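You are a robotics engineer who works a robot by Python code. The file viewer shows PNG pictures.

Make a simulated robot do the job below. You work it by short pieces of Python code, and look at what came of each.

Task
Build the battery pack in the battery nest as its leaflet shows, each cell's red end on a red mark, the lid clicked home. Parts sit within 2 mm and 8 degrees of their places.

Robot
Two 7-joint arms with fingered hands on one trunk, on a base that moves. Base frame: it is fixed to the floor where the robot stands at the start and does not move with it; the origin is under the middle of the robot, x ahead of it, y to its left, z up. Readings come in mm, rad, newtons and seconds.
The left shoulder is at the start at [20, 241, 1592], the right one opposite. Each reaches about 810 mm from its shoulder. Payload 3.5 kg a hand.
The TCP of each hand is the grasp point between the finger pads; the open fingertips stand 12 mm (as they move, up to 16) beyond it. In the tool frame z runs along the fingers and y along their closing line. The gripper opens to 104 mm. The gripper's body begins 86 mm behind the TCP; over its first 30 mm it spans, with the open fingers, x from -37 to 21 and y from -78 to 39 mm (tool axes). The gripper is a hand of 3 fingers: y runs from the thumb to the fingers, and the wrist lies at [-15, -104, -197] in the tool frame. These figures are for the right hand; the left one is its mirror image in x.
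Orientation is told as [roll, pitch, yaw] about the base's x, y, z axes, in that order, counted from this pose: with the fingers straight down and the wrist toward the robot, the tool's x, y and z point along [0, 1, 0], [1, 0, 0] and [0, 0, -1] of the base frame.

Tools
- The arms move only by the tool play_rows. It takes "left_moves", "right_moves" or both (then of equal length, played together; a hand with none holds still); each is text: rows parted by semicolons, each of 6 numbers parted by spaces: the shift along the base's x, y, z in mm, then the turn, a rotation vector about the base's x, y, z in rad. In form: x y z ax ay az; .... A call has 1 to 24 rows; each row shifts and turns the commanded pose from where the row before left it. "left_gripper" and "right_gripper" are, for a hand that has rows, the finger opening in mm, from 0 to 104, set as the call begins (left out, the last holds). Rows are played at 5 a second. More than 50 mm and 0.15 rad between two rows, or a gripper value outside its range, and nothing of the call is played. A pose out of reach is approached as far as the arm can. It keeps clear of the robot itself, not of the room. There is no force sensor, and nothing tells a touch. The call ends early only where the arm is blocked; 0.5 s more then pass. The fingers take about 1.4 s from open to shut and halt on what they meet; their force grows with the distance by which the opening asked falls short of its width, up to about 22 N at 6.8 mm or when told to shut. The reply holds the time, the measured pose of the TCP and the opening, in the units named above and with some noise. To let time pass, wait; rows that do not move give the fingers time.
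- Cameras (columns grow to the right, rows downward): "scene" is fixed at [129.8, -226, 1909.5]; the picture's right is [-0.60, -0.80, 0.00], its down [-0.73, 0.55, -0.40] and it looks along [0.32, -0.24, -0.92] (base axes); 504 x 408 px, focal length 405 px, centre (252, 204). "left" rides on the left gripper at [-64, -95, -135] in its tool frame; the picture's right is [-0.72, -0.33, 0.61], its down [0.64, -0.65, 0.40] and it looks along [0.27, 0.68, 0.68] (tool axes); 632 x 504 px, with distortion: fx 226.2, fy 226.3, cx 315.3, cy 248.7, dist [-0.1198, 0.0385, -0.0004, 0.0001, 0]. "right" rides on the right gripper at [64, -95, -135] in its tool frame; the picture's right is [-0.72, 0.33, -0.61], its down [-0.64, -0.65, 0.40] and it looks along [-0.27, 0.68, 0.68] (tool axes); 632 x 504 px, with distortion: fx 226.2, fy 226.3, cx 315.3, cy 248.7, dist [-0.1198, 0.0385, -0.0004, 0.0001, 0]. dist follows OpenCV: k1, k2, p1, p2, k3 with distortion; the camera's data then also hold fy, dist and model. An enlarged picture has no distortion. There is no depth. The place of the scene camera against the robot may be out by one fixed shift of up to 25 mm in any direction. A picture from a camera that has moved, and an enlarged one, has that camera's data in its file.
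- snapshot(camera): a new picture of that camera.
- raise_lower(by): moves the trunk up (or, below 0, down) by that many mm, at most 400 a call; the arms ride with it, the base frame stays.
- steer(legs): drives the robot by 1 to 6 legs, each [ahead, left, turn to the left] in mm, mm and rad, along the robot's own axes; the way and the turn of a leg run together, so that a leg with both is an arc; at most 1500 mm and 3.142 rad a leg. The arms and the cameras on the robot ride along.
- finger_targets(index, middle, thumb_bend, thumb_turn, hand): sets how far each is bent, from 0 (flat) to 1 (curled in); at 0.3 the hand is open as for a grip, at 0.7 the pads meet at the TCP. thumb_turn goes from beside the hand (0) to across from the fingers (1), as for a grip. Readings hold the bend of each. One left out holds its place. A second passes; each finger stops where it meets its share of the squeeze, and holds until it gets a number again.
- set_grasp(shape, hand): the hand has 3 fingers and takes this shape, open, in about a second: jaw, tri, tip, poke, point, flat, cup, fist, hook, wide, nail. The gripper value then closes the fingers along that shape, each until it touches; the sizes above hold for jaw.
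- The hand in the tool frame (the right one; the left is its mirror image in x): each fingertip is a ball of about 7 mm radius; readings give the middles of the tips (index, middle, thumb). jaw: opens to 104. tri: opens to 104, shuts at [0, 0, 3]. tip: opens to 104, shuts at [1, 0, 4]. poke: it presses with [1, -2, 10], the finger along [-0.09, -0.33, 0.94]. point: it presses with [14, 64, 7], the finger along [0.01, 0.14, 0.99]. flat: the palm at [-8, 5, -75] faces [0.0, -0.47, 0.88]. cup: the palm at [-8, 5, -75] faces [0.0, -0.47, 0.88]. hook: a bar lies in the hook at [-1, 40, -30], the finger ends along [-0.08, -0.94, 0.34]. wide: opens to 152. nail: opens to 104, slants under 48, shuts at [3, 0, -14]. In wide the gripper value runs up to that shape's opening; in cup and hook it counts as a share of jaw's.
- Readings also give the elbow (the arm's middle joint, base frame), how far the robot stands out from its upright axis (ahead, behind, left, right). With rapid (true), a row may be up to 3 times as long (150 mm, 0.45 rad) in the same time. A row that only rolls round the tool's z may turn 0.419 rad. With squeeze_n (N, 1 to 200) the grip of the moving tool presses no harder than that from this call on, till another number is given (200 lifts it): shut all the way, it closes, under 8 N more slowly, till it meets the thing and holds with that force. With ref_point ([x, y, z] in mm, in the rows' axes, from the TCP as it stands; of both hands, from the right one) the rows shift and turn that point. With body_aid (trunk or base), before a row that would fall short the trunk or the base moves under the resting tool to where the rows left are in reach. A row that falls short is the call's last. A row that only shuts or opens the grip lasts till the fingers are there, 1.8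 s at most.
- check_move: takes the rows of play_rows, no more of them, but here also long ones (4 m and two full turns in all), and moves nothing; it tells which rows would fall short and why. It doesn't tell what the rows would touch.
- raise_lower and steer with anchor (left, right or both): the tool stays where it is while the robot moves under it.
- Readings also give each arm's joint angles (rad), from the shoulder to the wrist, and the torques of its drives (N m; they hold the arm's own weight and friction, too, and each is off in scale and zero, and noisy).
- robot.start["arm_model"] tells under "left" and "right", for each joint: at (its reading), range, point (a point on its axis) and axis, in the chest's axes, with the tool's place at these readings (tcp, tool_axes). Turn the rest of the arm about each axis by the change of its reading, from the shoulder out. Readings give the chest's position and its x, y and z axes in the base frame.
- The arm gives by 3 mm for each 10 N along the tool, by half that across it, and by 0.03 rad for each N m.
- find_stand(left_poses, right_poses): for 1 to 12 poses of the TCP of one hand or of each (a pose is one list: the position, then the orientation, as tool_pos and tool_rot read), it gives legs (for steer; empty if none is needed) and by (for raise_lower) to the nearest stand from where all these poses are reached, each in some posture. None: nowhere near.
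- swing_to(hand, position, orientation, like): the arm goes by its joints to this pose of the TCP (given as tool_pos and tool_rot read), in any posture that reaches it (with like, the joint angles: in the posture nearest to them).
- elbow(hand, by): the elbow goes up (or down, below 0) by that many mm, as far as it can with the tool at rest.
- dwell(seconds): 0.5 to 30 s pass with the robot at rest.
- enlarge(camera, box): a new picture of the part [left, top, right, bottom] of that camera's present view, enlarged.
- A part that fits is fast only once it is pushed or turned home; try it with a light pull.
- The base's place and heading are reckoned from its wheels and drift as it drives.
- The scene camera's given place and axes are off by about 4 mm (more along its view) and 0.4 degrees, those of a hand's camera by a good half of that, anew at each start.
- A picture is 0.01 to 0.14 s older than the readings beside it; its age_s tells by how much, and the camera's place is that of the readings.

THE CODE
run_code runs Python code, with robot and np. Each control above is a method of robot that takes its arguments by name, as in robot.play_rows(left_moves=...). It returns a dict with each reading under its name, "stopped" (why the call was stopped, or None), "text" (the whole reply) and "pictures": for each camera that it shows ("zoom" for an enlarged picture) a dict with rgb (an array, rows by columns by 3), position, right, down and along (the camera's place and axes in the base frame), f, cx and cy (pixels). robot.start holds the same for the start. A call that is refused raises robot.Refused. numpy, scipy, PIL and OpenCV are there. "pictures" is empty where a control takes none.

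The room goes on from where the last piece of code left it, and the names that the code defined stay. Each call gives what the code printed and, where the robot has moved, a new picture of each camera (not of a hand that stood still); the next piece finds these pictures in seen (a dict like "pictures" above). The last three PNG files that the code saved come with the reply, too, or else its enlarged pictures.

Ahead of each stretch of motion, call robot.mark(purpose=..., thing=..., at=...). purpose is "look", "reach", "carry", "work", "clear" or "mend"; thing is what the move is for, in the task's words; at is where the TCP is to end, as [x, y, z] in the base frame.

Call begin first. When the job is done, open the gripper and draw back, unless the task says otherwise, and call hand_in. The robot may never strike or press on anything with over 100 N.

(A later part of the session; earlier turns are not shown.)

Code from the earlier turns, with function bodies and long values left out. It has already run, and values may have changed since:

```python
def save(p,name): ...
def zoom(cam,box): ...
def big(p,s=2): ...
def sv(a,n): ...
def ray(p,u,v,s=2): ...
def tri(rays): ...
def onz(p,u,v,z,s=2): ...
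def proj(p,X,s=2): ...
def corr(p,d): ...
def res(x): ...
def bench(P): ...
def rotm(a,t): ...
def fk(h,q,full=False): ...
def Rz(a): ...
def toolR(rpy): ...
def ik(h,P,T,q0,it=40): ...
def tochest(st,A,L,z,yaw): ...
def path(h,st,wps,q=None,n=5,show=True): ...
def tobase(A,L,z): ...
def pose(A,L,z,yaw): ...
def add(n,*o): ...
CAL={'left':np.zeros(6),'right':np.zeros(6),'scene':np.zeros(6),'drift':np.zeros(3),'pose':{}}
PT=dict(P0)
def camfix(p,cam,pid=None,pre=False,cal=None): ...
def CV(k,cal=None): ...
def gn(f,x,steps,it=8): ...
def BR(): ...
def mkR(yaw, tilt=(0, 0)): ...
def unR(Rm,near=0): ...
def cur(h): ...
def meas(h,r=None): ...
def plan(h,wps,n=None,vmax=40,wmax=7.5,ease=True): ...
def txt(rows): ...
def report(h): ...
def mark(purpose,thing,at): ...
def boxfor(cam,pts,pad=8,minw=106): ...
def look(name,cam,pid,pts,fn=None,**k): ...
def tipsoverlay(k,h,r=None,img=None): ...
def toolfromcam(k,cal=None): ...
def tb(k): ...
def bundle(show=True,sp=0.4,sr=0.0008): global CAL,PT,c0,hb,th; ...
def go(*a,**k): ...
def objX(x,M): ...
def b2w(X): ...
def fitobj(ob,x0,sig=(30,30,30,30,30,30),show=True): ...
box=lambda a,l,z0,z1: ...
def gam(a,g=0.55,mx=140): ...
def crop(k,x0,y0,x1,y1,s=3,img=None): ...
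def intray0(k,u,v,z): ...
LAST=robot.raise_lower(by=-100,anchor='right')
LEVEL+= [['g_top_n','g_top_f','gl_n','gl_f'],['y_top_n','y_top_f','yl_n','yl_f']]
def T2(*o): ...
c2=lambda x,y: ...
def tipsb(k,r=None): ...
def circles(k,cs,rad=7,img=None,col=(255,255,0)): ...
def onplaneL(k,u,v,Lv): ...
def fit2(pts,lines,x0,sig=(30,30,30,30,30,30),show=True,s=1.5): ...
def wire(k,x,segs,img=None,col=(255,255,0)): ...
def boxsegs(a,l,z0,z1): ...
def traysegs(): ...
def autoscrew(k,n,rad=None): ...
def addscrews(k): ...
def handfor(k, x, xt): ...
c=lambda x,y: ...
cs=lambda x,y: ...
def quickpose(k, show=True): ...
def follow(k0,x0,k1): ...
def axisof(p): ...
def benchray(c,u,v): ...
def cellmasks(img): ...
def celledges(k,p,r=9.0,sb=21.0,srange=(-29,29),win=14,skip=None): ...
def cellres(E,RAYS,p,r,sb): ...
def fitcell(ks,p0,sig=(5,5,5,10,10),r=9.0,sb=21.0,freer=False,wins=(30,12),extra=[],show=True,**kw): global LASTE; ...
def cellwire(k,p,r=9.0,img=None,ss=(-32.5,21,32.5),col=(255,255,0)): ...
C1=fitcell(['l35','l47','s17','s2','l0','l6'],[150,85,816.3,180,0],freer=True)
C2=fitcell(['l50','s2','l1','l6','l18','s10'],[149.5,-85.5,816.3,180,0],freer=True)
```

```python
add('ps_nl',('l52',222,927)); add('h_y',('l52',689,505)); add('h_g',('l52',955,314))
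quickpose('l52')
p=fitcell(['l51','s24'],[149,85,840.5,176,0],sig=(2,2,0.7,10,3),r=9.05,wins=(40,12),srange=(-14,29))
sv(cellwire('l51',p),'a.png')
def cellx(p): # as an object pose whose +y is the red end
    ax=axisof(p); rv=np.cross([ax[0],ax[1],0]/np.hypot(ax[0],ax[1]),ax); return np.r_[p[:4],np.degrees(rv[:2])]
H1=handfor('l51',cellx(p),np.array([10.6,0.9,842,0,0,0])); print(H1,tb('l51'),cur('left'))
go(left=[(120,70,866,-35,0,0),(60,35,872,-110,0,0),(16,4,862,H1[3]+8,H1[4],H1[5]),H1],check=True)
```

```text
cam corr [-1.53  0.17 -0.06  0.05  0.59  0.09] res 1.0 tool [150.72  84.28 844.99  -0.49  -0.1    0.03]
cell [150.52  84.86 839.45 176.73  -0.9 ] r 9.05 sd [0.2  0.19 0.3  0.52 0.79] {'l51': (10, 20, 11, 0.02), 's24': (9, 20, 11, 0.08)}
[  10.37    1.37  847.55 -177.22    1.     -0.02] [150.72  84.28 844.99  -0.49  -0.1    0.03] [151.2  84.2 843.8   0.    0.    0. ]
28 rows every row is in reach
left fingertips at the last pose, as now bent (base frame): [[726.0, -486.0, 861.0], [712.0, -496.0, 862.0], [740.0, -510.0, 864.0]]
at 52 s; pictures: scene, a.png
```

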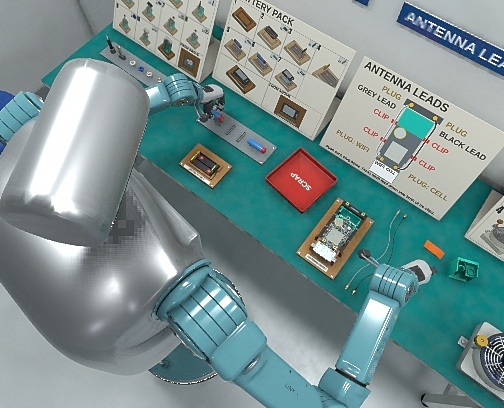

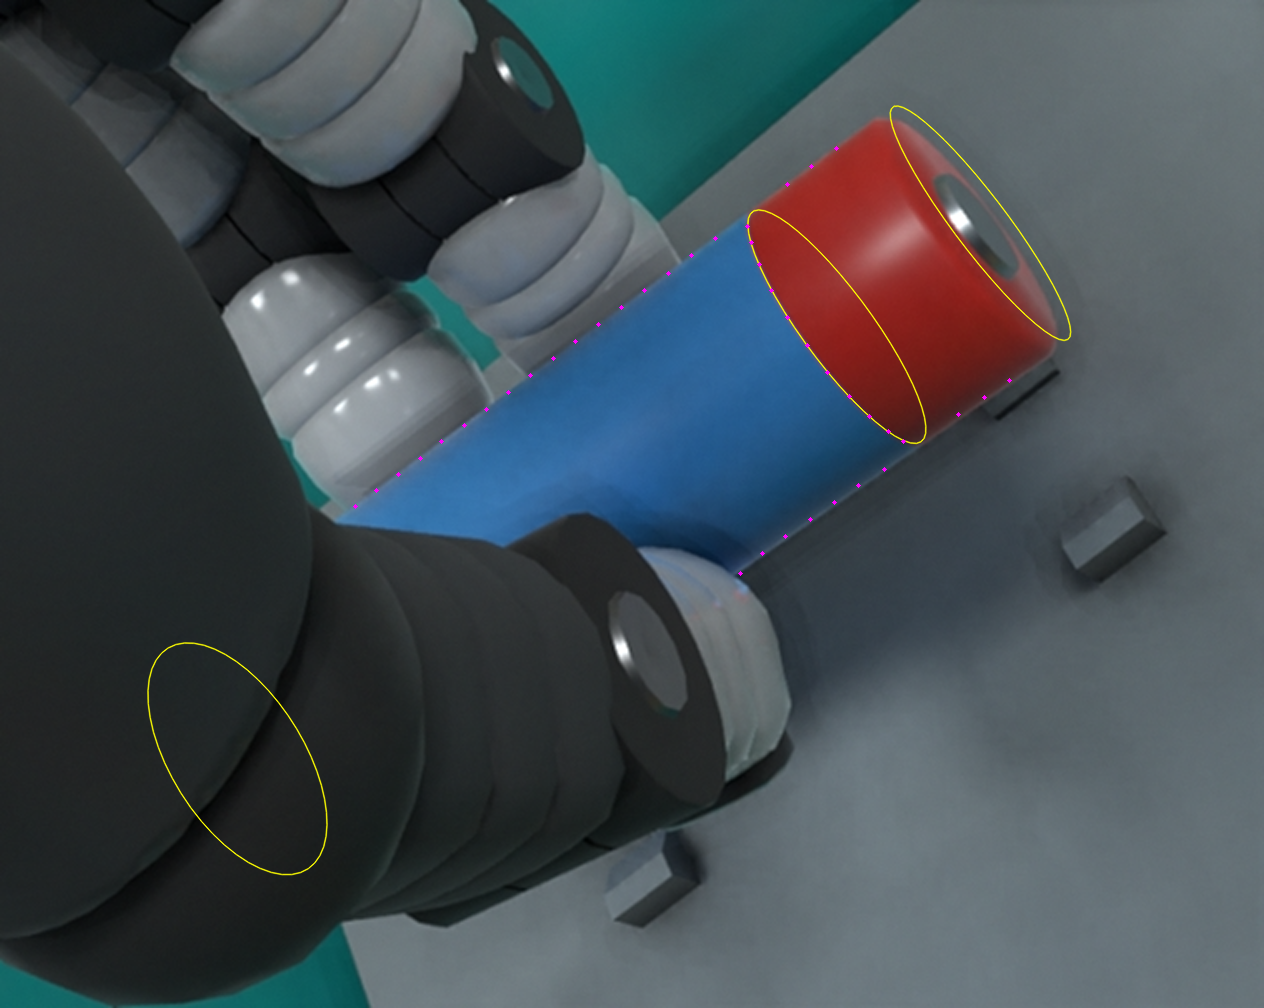

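```python
W=[(120,70,862,-35,0,0),(60,35,868,-108,0.4,0),(17,5,861,-165,0.9,0),(10.6,1.4,850.5,-177,1.0,0)]
rows,Q=plan('left',W,n=24,wmax=8.4); print(np.linalg.norm(rows[:,3:],axis=1).max(),np.linalg.norm(rows[:,:3],axis=1).max())
chk=robot.check_move(left_moves=txt(rows))['text']; print(chk)
if chk.startswith('every') and np.linalg.norm(rows[:,3:],axis=1).max()<0.15:
    go(left=W,n=24,wmax=8.4); print(LAST['left_fingertips'])
    look('l53','left','L28',[(10,35,846),(10,-35,846),(-25,40,820),(25,45,820)],'a.png',pad=6)
    look('l54','left','L28',[bench(PT[n]) for n in LEVEL[1]],'b.png',pad=4); print(addscrews('l54'))
    look('s25','scene','S',[(-47,68,813),(47,-68,813),(-47,-68,813),(0,20,850)],'c.png',pad=2)
```

```text
0.1379162594068319 9.201273772177124
every row is in reach
left fingertips at the last pose, as now bent (base frame): [[719.0, -474.0, 845.0], [702.0, -478.0, 846.0], [722.0, -501.0, 847.0]]
left cmd [  10.6    1.4  850.5 -177.     1.     0. ] meas-cmd [-0.96  0.01 -0.2  -0.27  0.15 -0.  ] gap 9.4 q [0.892, 0.475, -1.168, 1.306, 1.44, -1.822, -2.192]
t 56.9 chest [470.8, -184.1, 1291.3]
[[-5.3, 12.9, 4.9], [11.1, 14.2, 3.9], [-1.0, -14.6, 2.7]]
['ns_fl', 'ns_fr', 'ns_nl']
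at 57 s; pictures: scene, left, a.png, b.png, c.png
```

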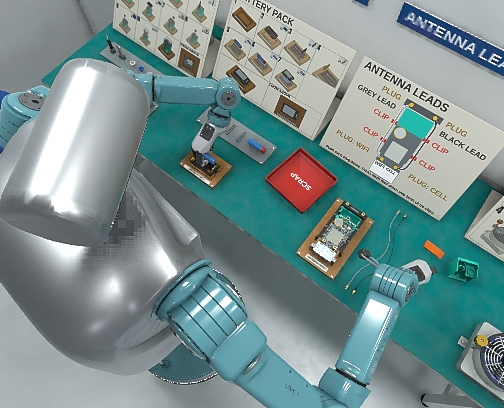

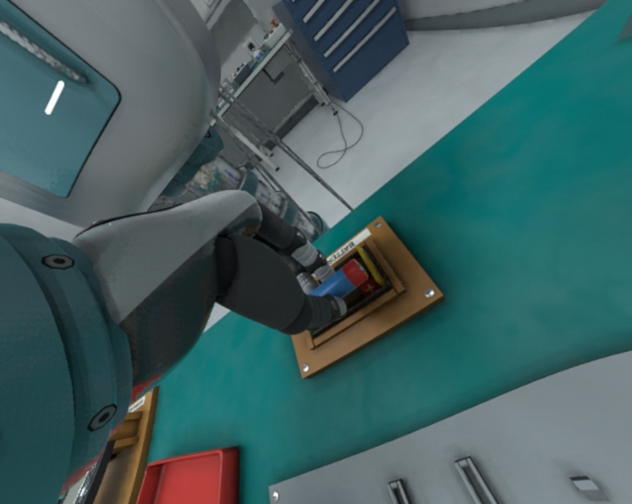

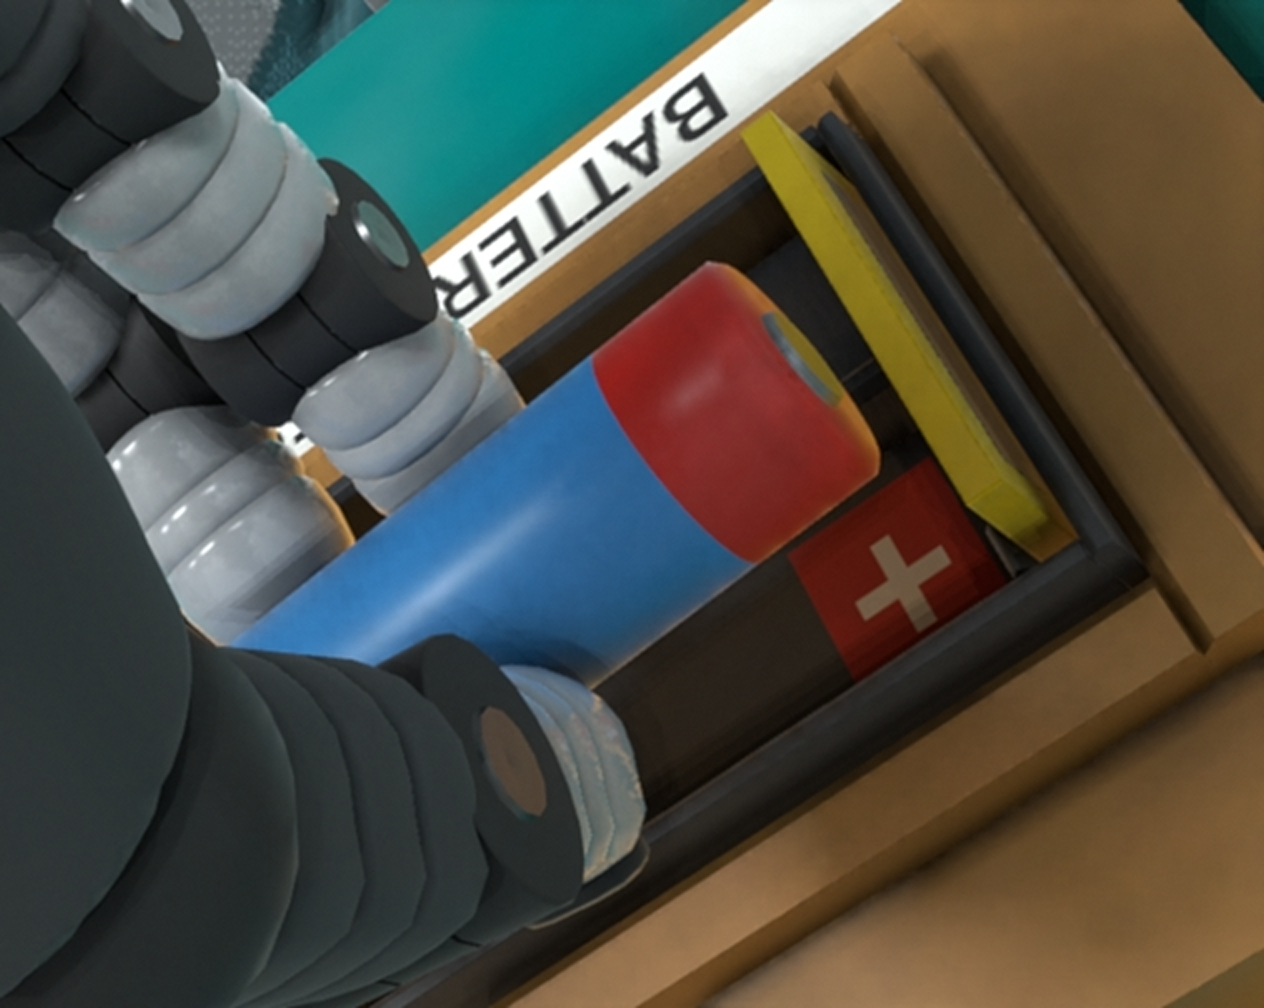

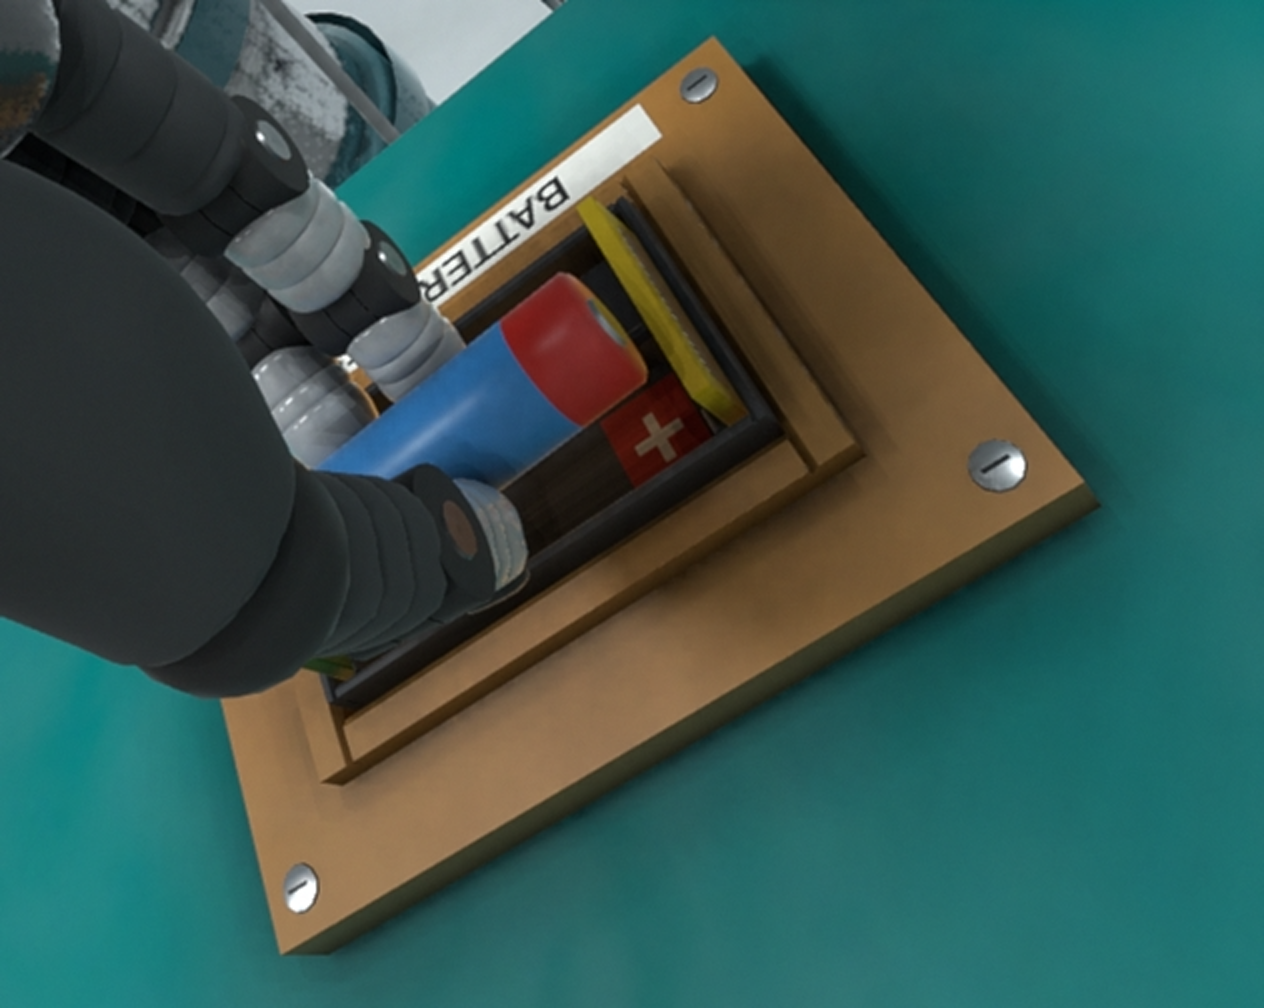

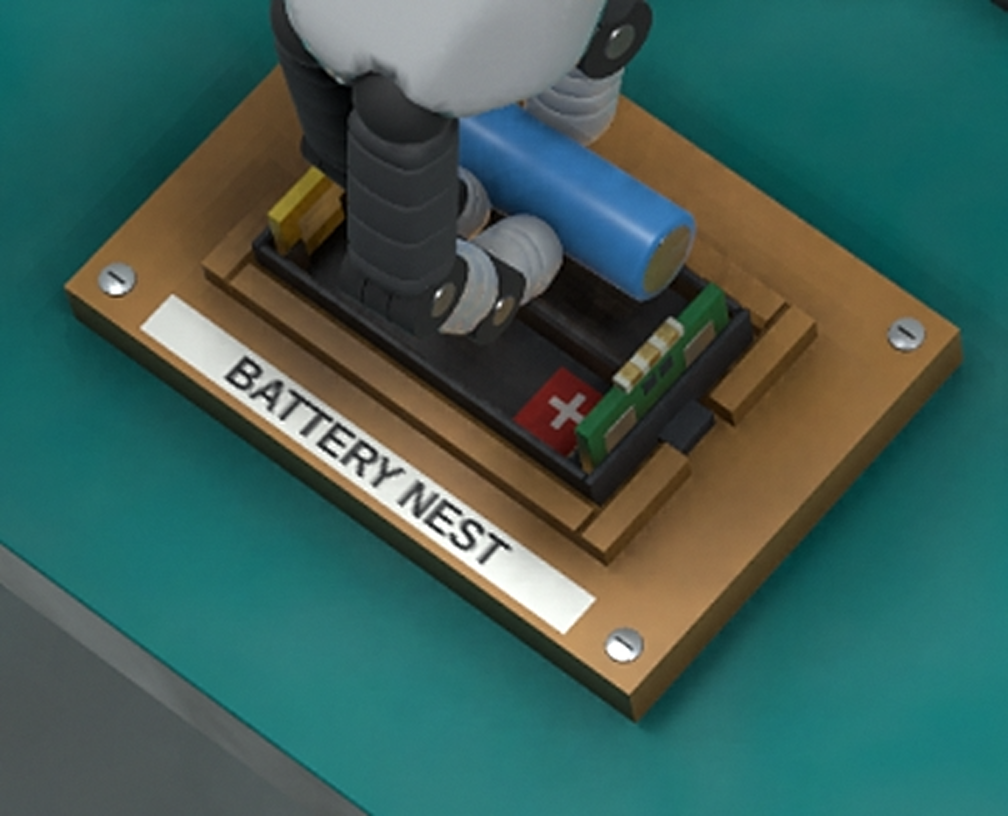

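```python
for n,u,v in [('nc_nl',713,35),('nc_fl',1085,482),('nc_fr',279,954),('w_fr',321,781),('w_fl',857,443)]: add(n,('l54',u,v))
addscrews('s25')
bundle(show=False,sp=0.7,sr=0.001)
print(CAL['left'][:3],'mark',bench(onz(CV('l53'),903,582,PT['Tp_f'][2])),bench(PT['Tp_f']))
p=fitcell(['l53','s25'],[10.6,1,846,0,0],r=9.05,wins=(40,12))
print('neg end',p[:3]-32.5*axisof(p),'pos end',p[:3]+31.5*axisof(p),tb('l53'),cur('left')); print(tipsb('l53'))
sv(cellwire('l53',p,ss=(-32.5,21,31.5)),'a.png'); sv(crop('s25',420,60,780,350,3,cellwire('s25',p,ss=(-32.5,21,31.5))),'b.png')
```

```text
[-0.94  1.66  3.33] mark [ 11.47  24.9  815.7 ] [ 11.2   24.71 815.7 ]
cell [ 11.16   1.66 846.57   2.82  -0.35] r 9.05 sd [0.08 0.13 0.12 0.27 0.42] {'l53': (4, 16, 11, 0.06), 's25': (8, 10, 0, 0.08)}
neg end [ 12.76 -30.8  846.77] pos end [  9.61  33.12 846.38] [   9.93    1.04  850.96 -177.08    1.26    0.05] [  10.58    1.29  850.5  -177.01    1.     -0.  ]
[[ -3.23   5.78 846.18]
 [ -3.69 -10.68 846.82]
 [ 24.46   2.84 848.29]]
at 57 s; pictures: a.png, b.png
```

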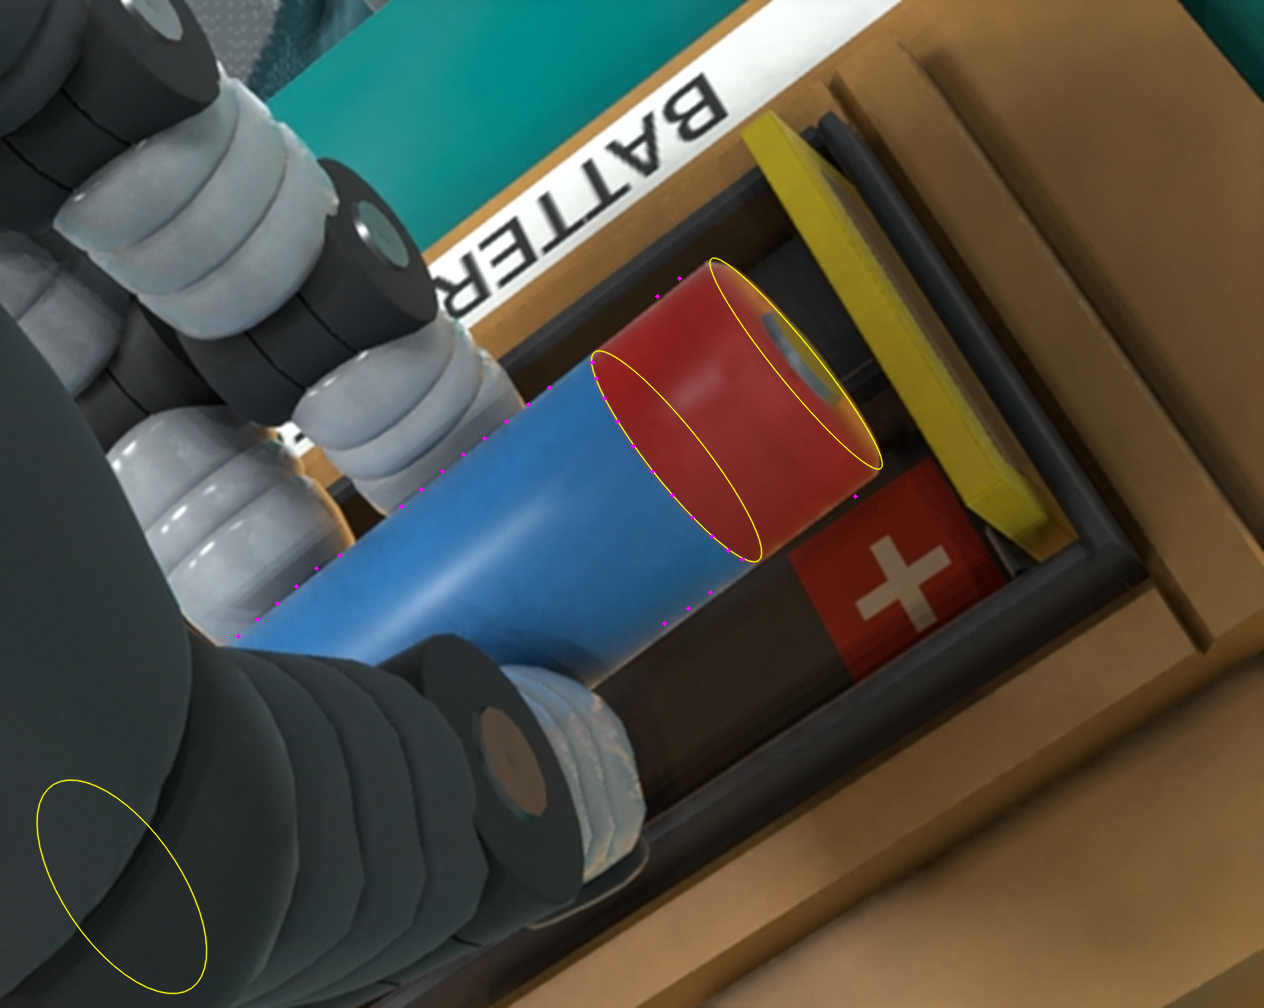

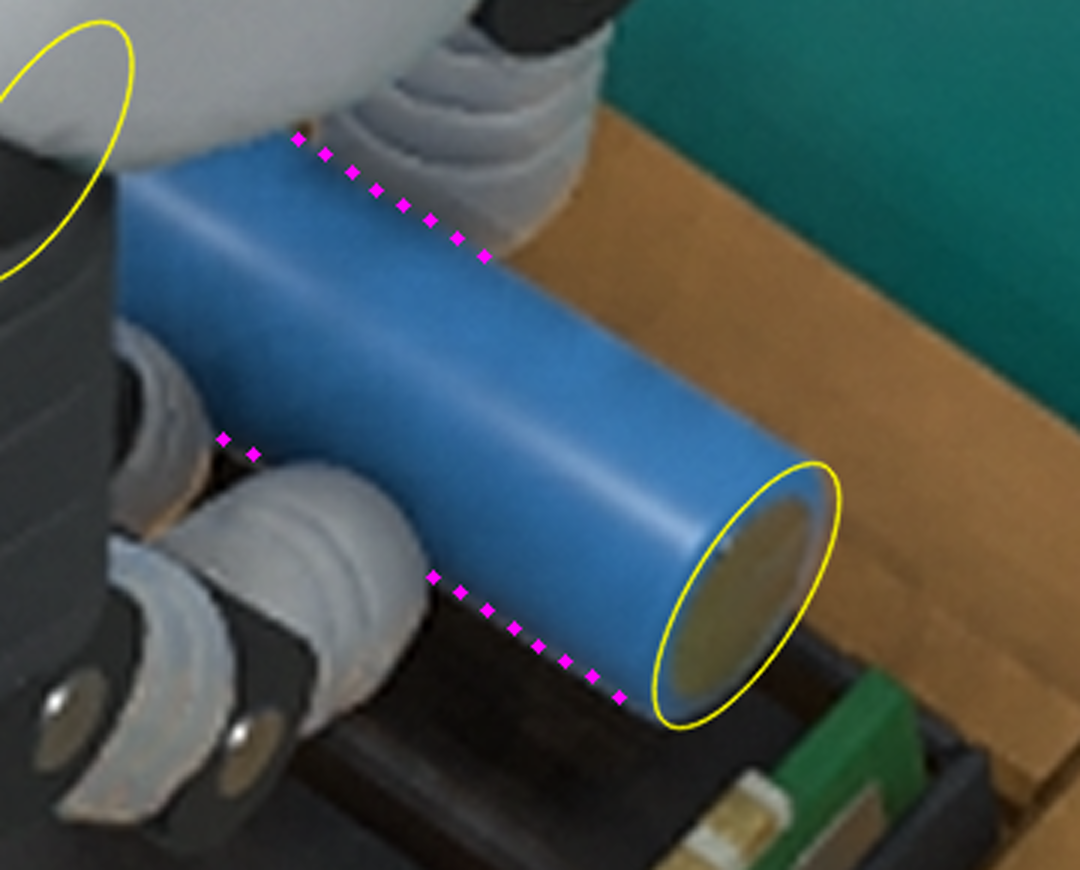

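```python
b0=cur('left')
d=np.array([-0.6,-0.4,0,-2.8,0.3,1.5])
go(left=[b0+d+[0,0,-4,0,0,0],b0+d+[0,0,-13.5,0,0,0]],vmax=3.5,wmax=2)
print(LAST['left_fingertips'])
look('l55','left','L29',[(10,35,836),(10,-35,836),(-25,40,820),(25,45,820)],None,pad=6)
look('l56','left','L29',[bench(PT[n]) for n in LEVEL[1]],None,pad=4); print(addscrews('l56')); quickpose('l56')
look('s26','scene','S',[(-47,68,813),(47,-68,813),(-47,-68,813),(0,20,850)],None,pad=2)
p=fitcell(['l55','s26'],[10.6,1.2,833,0,0],r=9.05,wins=(30,12))
print('neg end',p[:3]-32.5*axisof(p),'pos end',p[:3]+31.5*axisof(p)); print(tipsb('l55'))
sv(cellwire('l55',p,ss=(-32.5,21,31.5)),'a.png'); sv(crop('s26',420,100,780,390,3,cellwire('s26',p,ss=(-32.5,21,31.5))),'b.png')
```

```text
left cmd [   9.98    0.89  837.   -179.81    1.3     1.5 ] meas-cmd [-0.61 -0.04 -1.4  -0.35  0.02  0.04] gap 9.5 q [0.932, 0.442, -1.265, 1.215, 1.477, -1.789, -2.274]
t 58.2 chest [471.0, -184.6, 1291.7]
[[-7.7, 11.6, 4.6], [11.1, 14.2, 3.9], [-1.0, -14.6, 2.7]]
['ns_fl', 'ns_fr', 'ns_nl']
cam corr [-1.13 -0.32 -0.43 -0.16  0.2   0.26] res 0.6 tool [   8.72    0.75  837.05 -180.12    1.18    1.69]
cell [  9.92   0.95 832.59  -0.87   0.28] r 9.05 sd [0.08 0.12 0.1  0.26 0.39] {'l55': (2, 19, 11, 0.04), 's26': (9, 10, 0, 0.07)}
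neg end [  9.42 -31.55 832.44] pos end [ 10.4   32.45 832.75]
[[ -2.99   8.57 832.96]
 [ -5.61 -10.24 833.35]
 [ 23.24   1.78 833.94]]
at 58 s; pictures: scene, left, a.png, b.png
```

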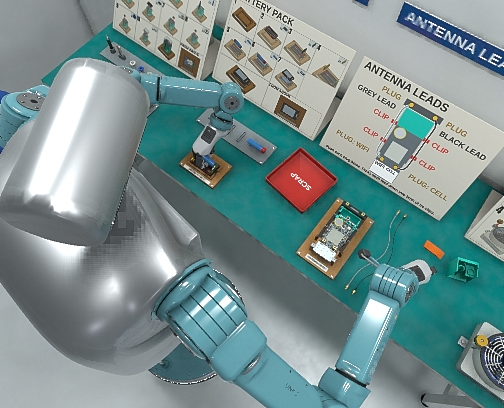

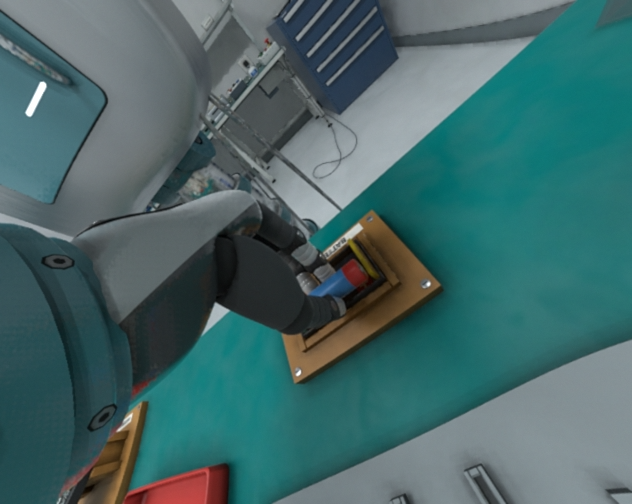

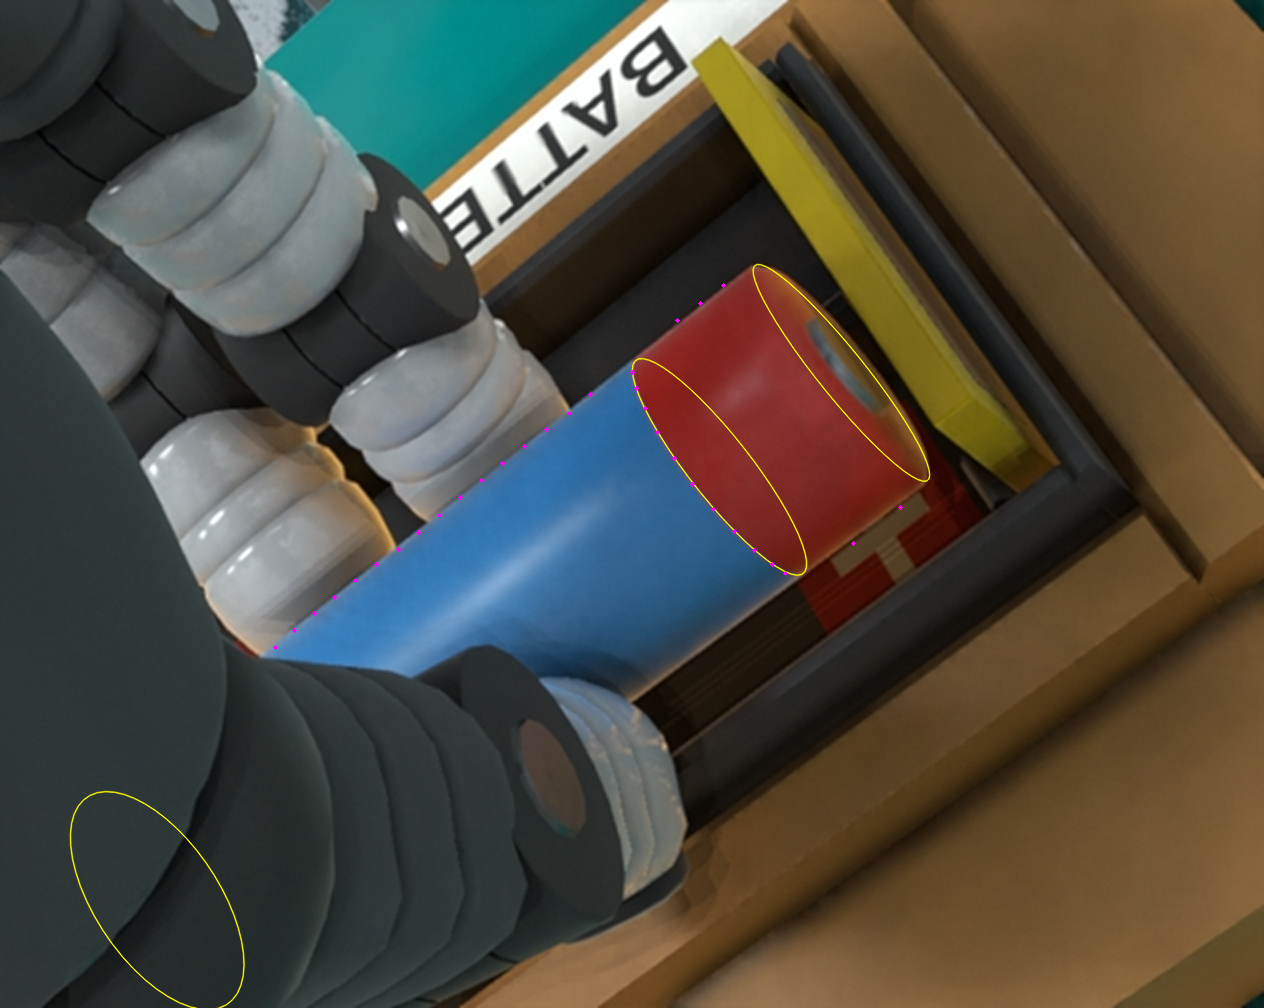

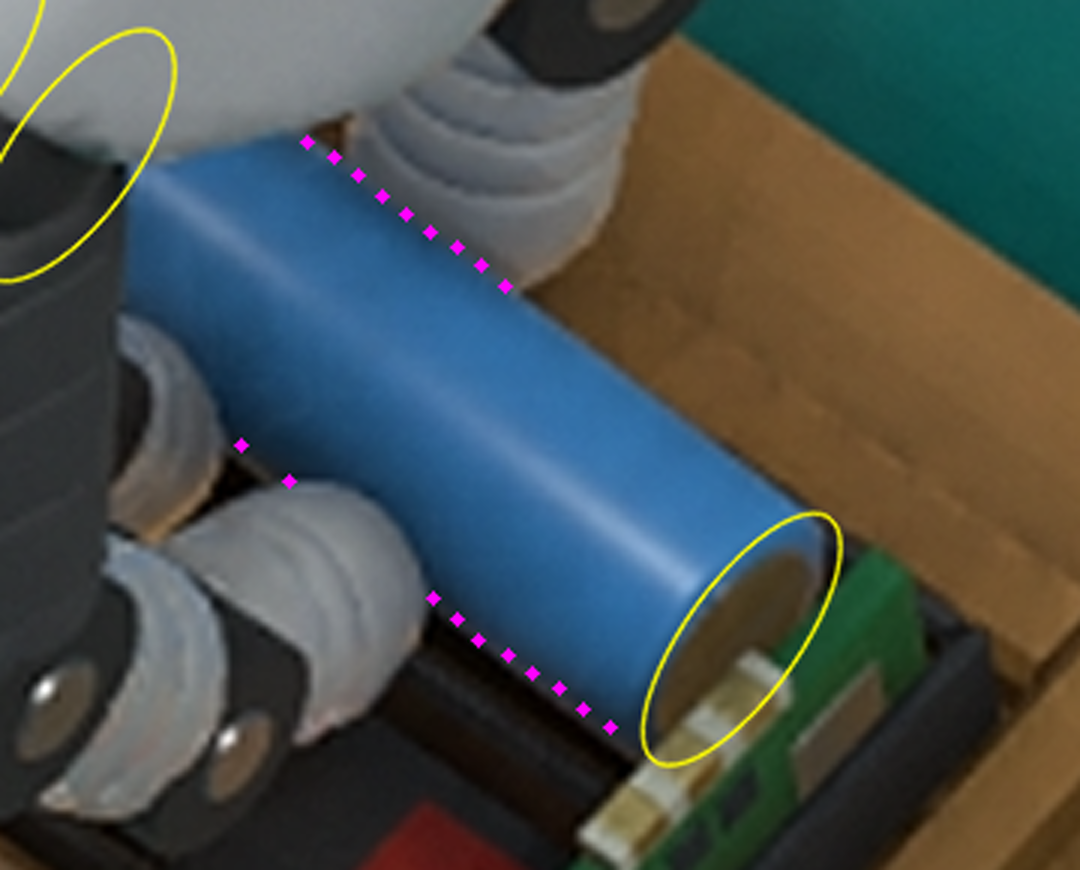

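```python
go(left=[cur('left')+[0.5,0.2,-1.3,0.3,0,0]])
mark('clear','first cell',(16,-4,866))
go(left=[cur('left')],lg=28)
go(left=[cur('left')+[0,0,14,0,0,0],(17,-5,868,-168,0.5,0.5)],vmax=12)
look('l57','left','L30',[bench(PT[n]) for n in LEVEL[1]],'a.png',pad=4); print(addscrews('l57')); quickpose('l57')
look('s27','scene','S',[(-47,68,813),(47,-68,813),(-47,-68,813),(0,20,850)],'b.png',pad=2)
p=fitcell(['l57','s27'],[10.6,1.0,824.5,0,0],r=9.05,wins=(24,10))
```

```text
left cmd [  10.48    1.09  835.7  -179.51    1.3     1.5 ] meas-cmd [-0.72  1.32 -0.8  -0.13 -0.22 -0.  ] gap 9.5 q [0.929, 0.442, -1.262, 1.21, 1.477, -1.785, -2.274]
t 58.8 chest [471.0, -184.6, 1291.7]
left cmd [  10.48    1.09  835.7  -179.51    1.3     1.5 ] meas-cmd [-0.57  1.48 -0.5  -0.13 -0.22 -0.  ] gap 28.3 q [0.93, 0.443, -1.262, 1.21, 1.477, -1.785, -2.274]
t 60.0 chest [471.0, -184.6, 1291.7]
left cmd [  17.    -5.   868.  -168.     0.5    0.5] meas-cmd [-0.28 -0.13 -0.1  -0.29 -0.1  -0.18] gap 28.3 q [0.927, 0.511, -1.169, 1.323, 1.541, -1.763, -2.066]
t 61.2 chest [471.0, -184.6, 1291.7]
['ns_fl', 'ns_fr', 'ns_nl']
cam corr [-0.88 -0.6  -0.87 -0.32  0.07  0.17] res 0.6 tool [  16.61   -4.88  868.55 -168.15    0.43    0.52]
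cell [ 10.48  -0.16 825.28   0.23  -0.73] r 9.05 sd [0.08 0.18 0.16 0.26 0.49] {'l57': (18, 21, 11, 0.13), 's27': (14, 9, 0, 0.09)}
at 61 s; pictures: scene, left, a.png, b.png
```

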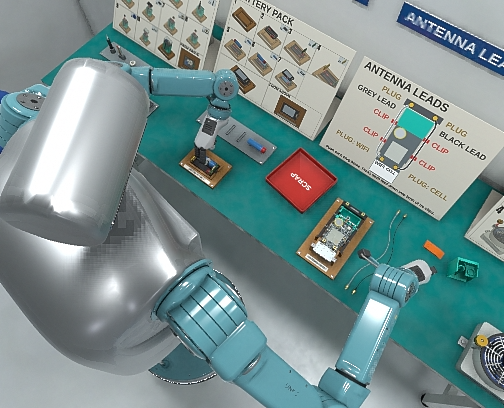

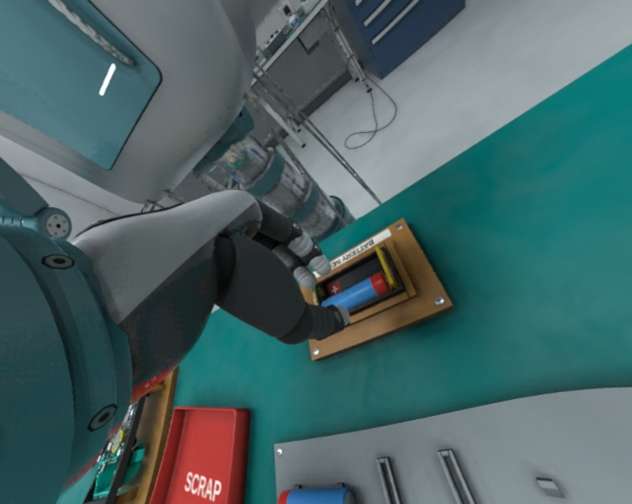

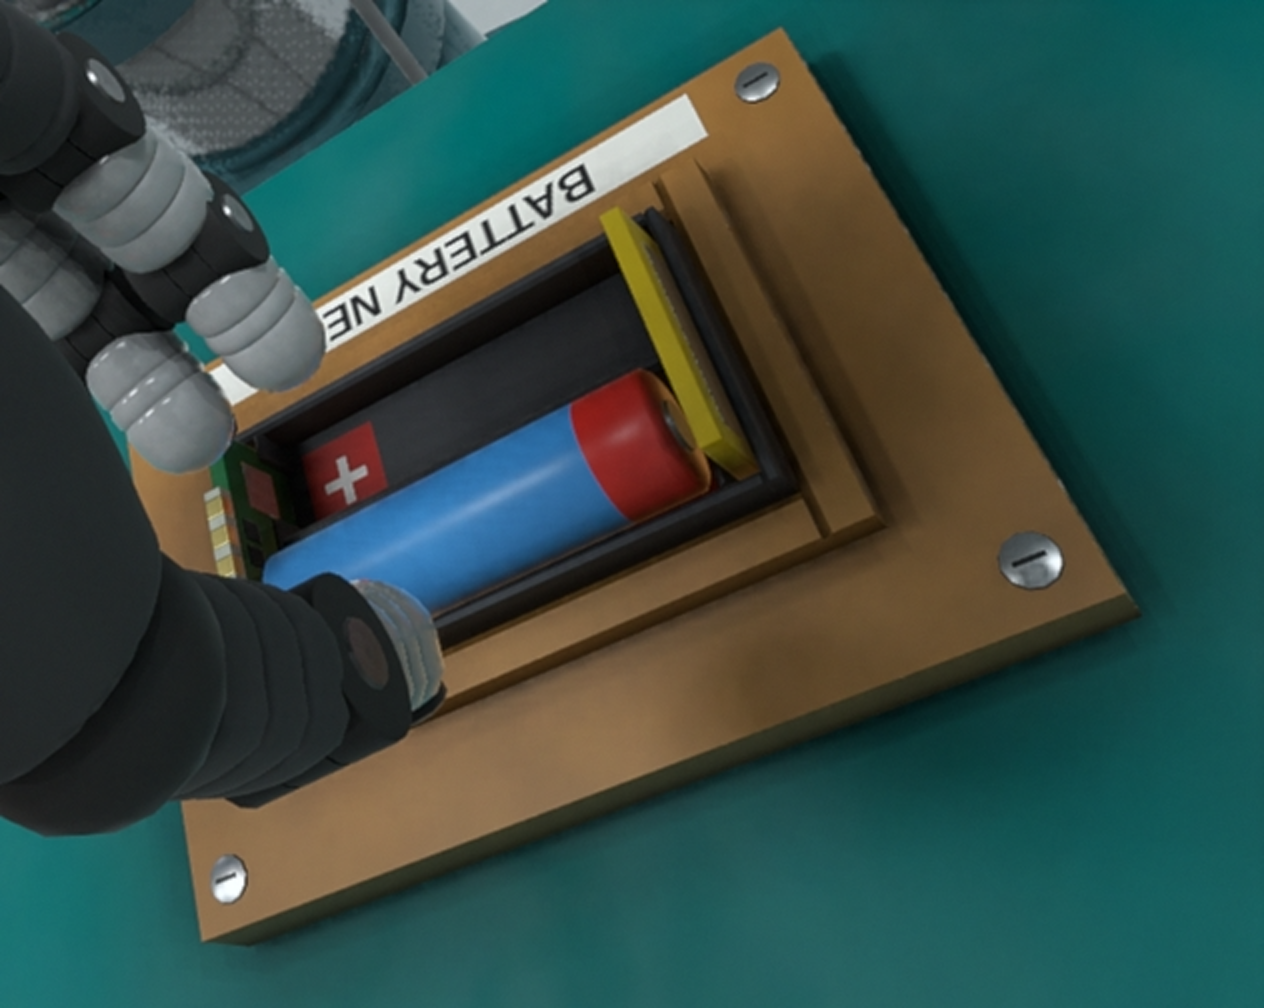

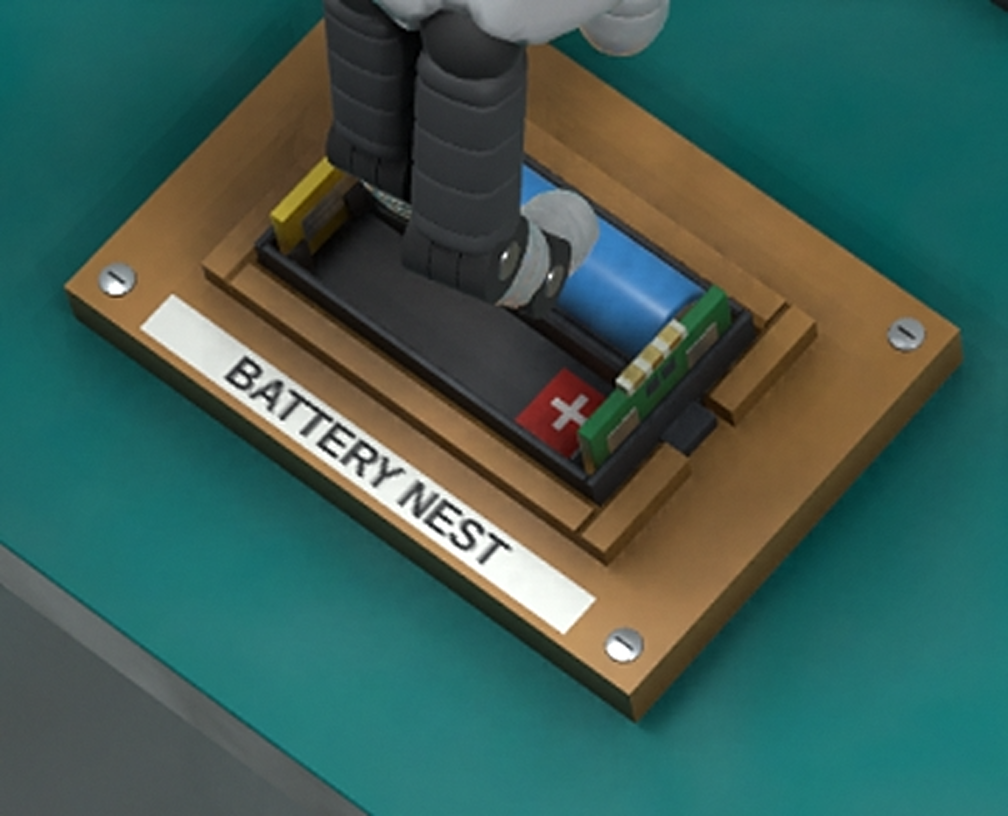

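```python
mark('reach','second cell',(151,-85.8,819.6))
W=[(50,-28,874,-115,0,0),(115,-68,868,-38,0,0),(148,-85,848,-3,0,0),(151,-85.8,835,0,0,0)]
rows,Q=plan('left',W,n=24,wmax=8.4,vmax=14); print(np.linalg.norm(rows[:,3:],axis=1).max(),np.linalg.norm(rows[:,:3],axis=1).max())
chk=robot.check_move(left_moves=txt(rows))['text']; print(chk)
if chk.startswith('every') and np.linalg.norm(rows[:,3:],axis=1).max()<0.15:
    go(left=W,n=24,wmax=8.4,vmax=14,lg=32)
    go(left=[(151,-85.8,819.6,0,0,0)],vmax=8); print(LAST['left_fingertips'])
    look('l58','left','L31',[(150,-50,816),(150,-120,816),(125,-85,816),(175,-85,816),(183,-128,807),(117,-128,807)],'a.png',pad=8)
    look('s28','scene','S',[(-47,68,813),(47,-68,813),(-47,-68,813),(47,68,813)],'b.png',pad=2)
    look('s29','scene','S',[(150,-50,815),(150,-85,850),(150,-120,815)],'c.png',pad=8)
```

```text
0.15530936442604684 10.322891341094278
every row is in reach
left fingertips at the last pose, as now bent (base frame): [[675.0, -669.0, 831.0], [693.0, -664.0, 831.0], [669.0, -625.0, 832.0]]
at 61 s; pictures: scene
```

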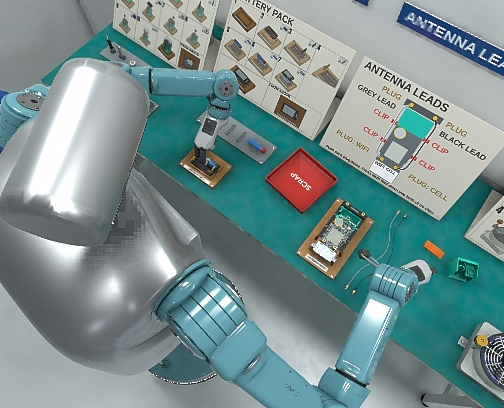

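```python
rows,Q=plan('left',W,n=24,wmax=7.0,vmax=22); print(np.linalg.norm(rows[:,3:],axis=1).max(),np.linalg.norm(rows[:,:3],axis=1).max())
if np.linalg.norm(rows[:,3:],axis=1).max()<0.15:
    go(left=W,n=24,wmax=7.0,vmax=22,lg=32)
    go(left=[(151,-85.8,819.6,0,0,0)],vmax=8); print(LAST['left_fingertips'])
    look('l58','left','L31',[(150,-50,816),(150,-120,816),(125,-85,816),(175,-85,816),(183,-128,807),(117,-128,807)],'a.png',pad=8)
    look('s28','scene','S',[(-47,68,813),(47,-68,813),(-47,-68,813),(47,68,813)],'b.png',pad=2)
    look('s29','scene','S',[(150,-50,815),(150,-85,850),(150,-120,815)],'c.png',pad=8)
```

```text
0.1407120029442186 10.695849489702477
left cmd [151.  -85.8 835.    0.    0.    0. ] meas-cmd [-0.87  2.22 -1.   -0.34  0.    0.17] gap 31.6 q [0.508, 0.237, -0.745, 1.496, -0.017, -1.236, 0.874]
t 66.4 chest [471.3, -184.2, 1291.8]
left cmd [151.  -85.8 819.6   0.    0.    0. ] meas-cmd [-1.49 -0.1  -2.1  -0.4   0.    0.06] gap 31.6 q [0.497, 0.225, -0.75, 1.443, -0.035, -1.185, 0.885]
t 67.4 chest [471.3, -184.1, 1291.8]
[[-6.0, 23.2, 4.5], [10.7, 22.6, 4.2], [0.1, -24.4, 3.1]]
at 67 s; pictures: scene, left, a.png, b.png, c.png
```

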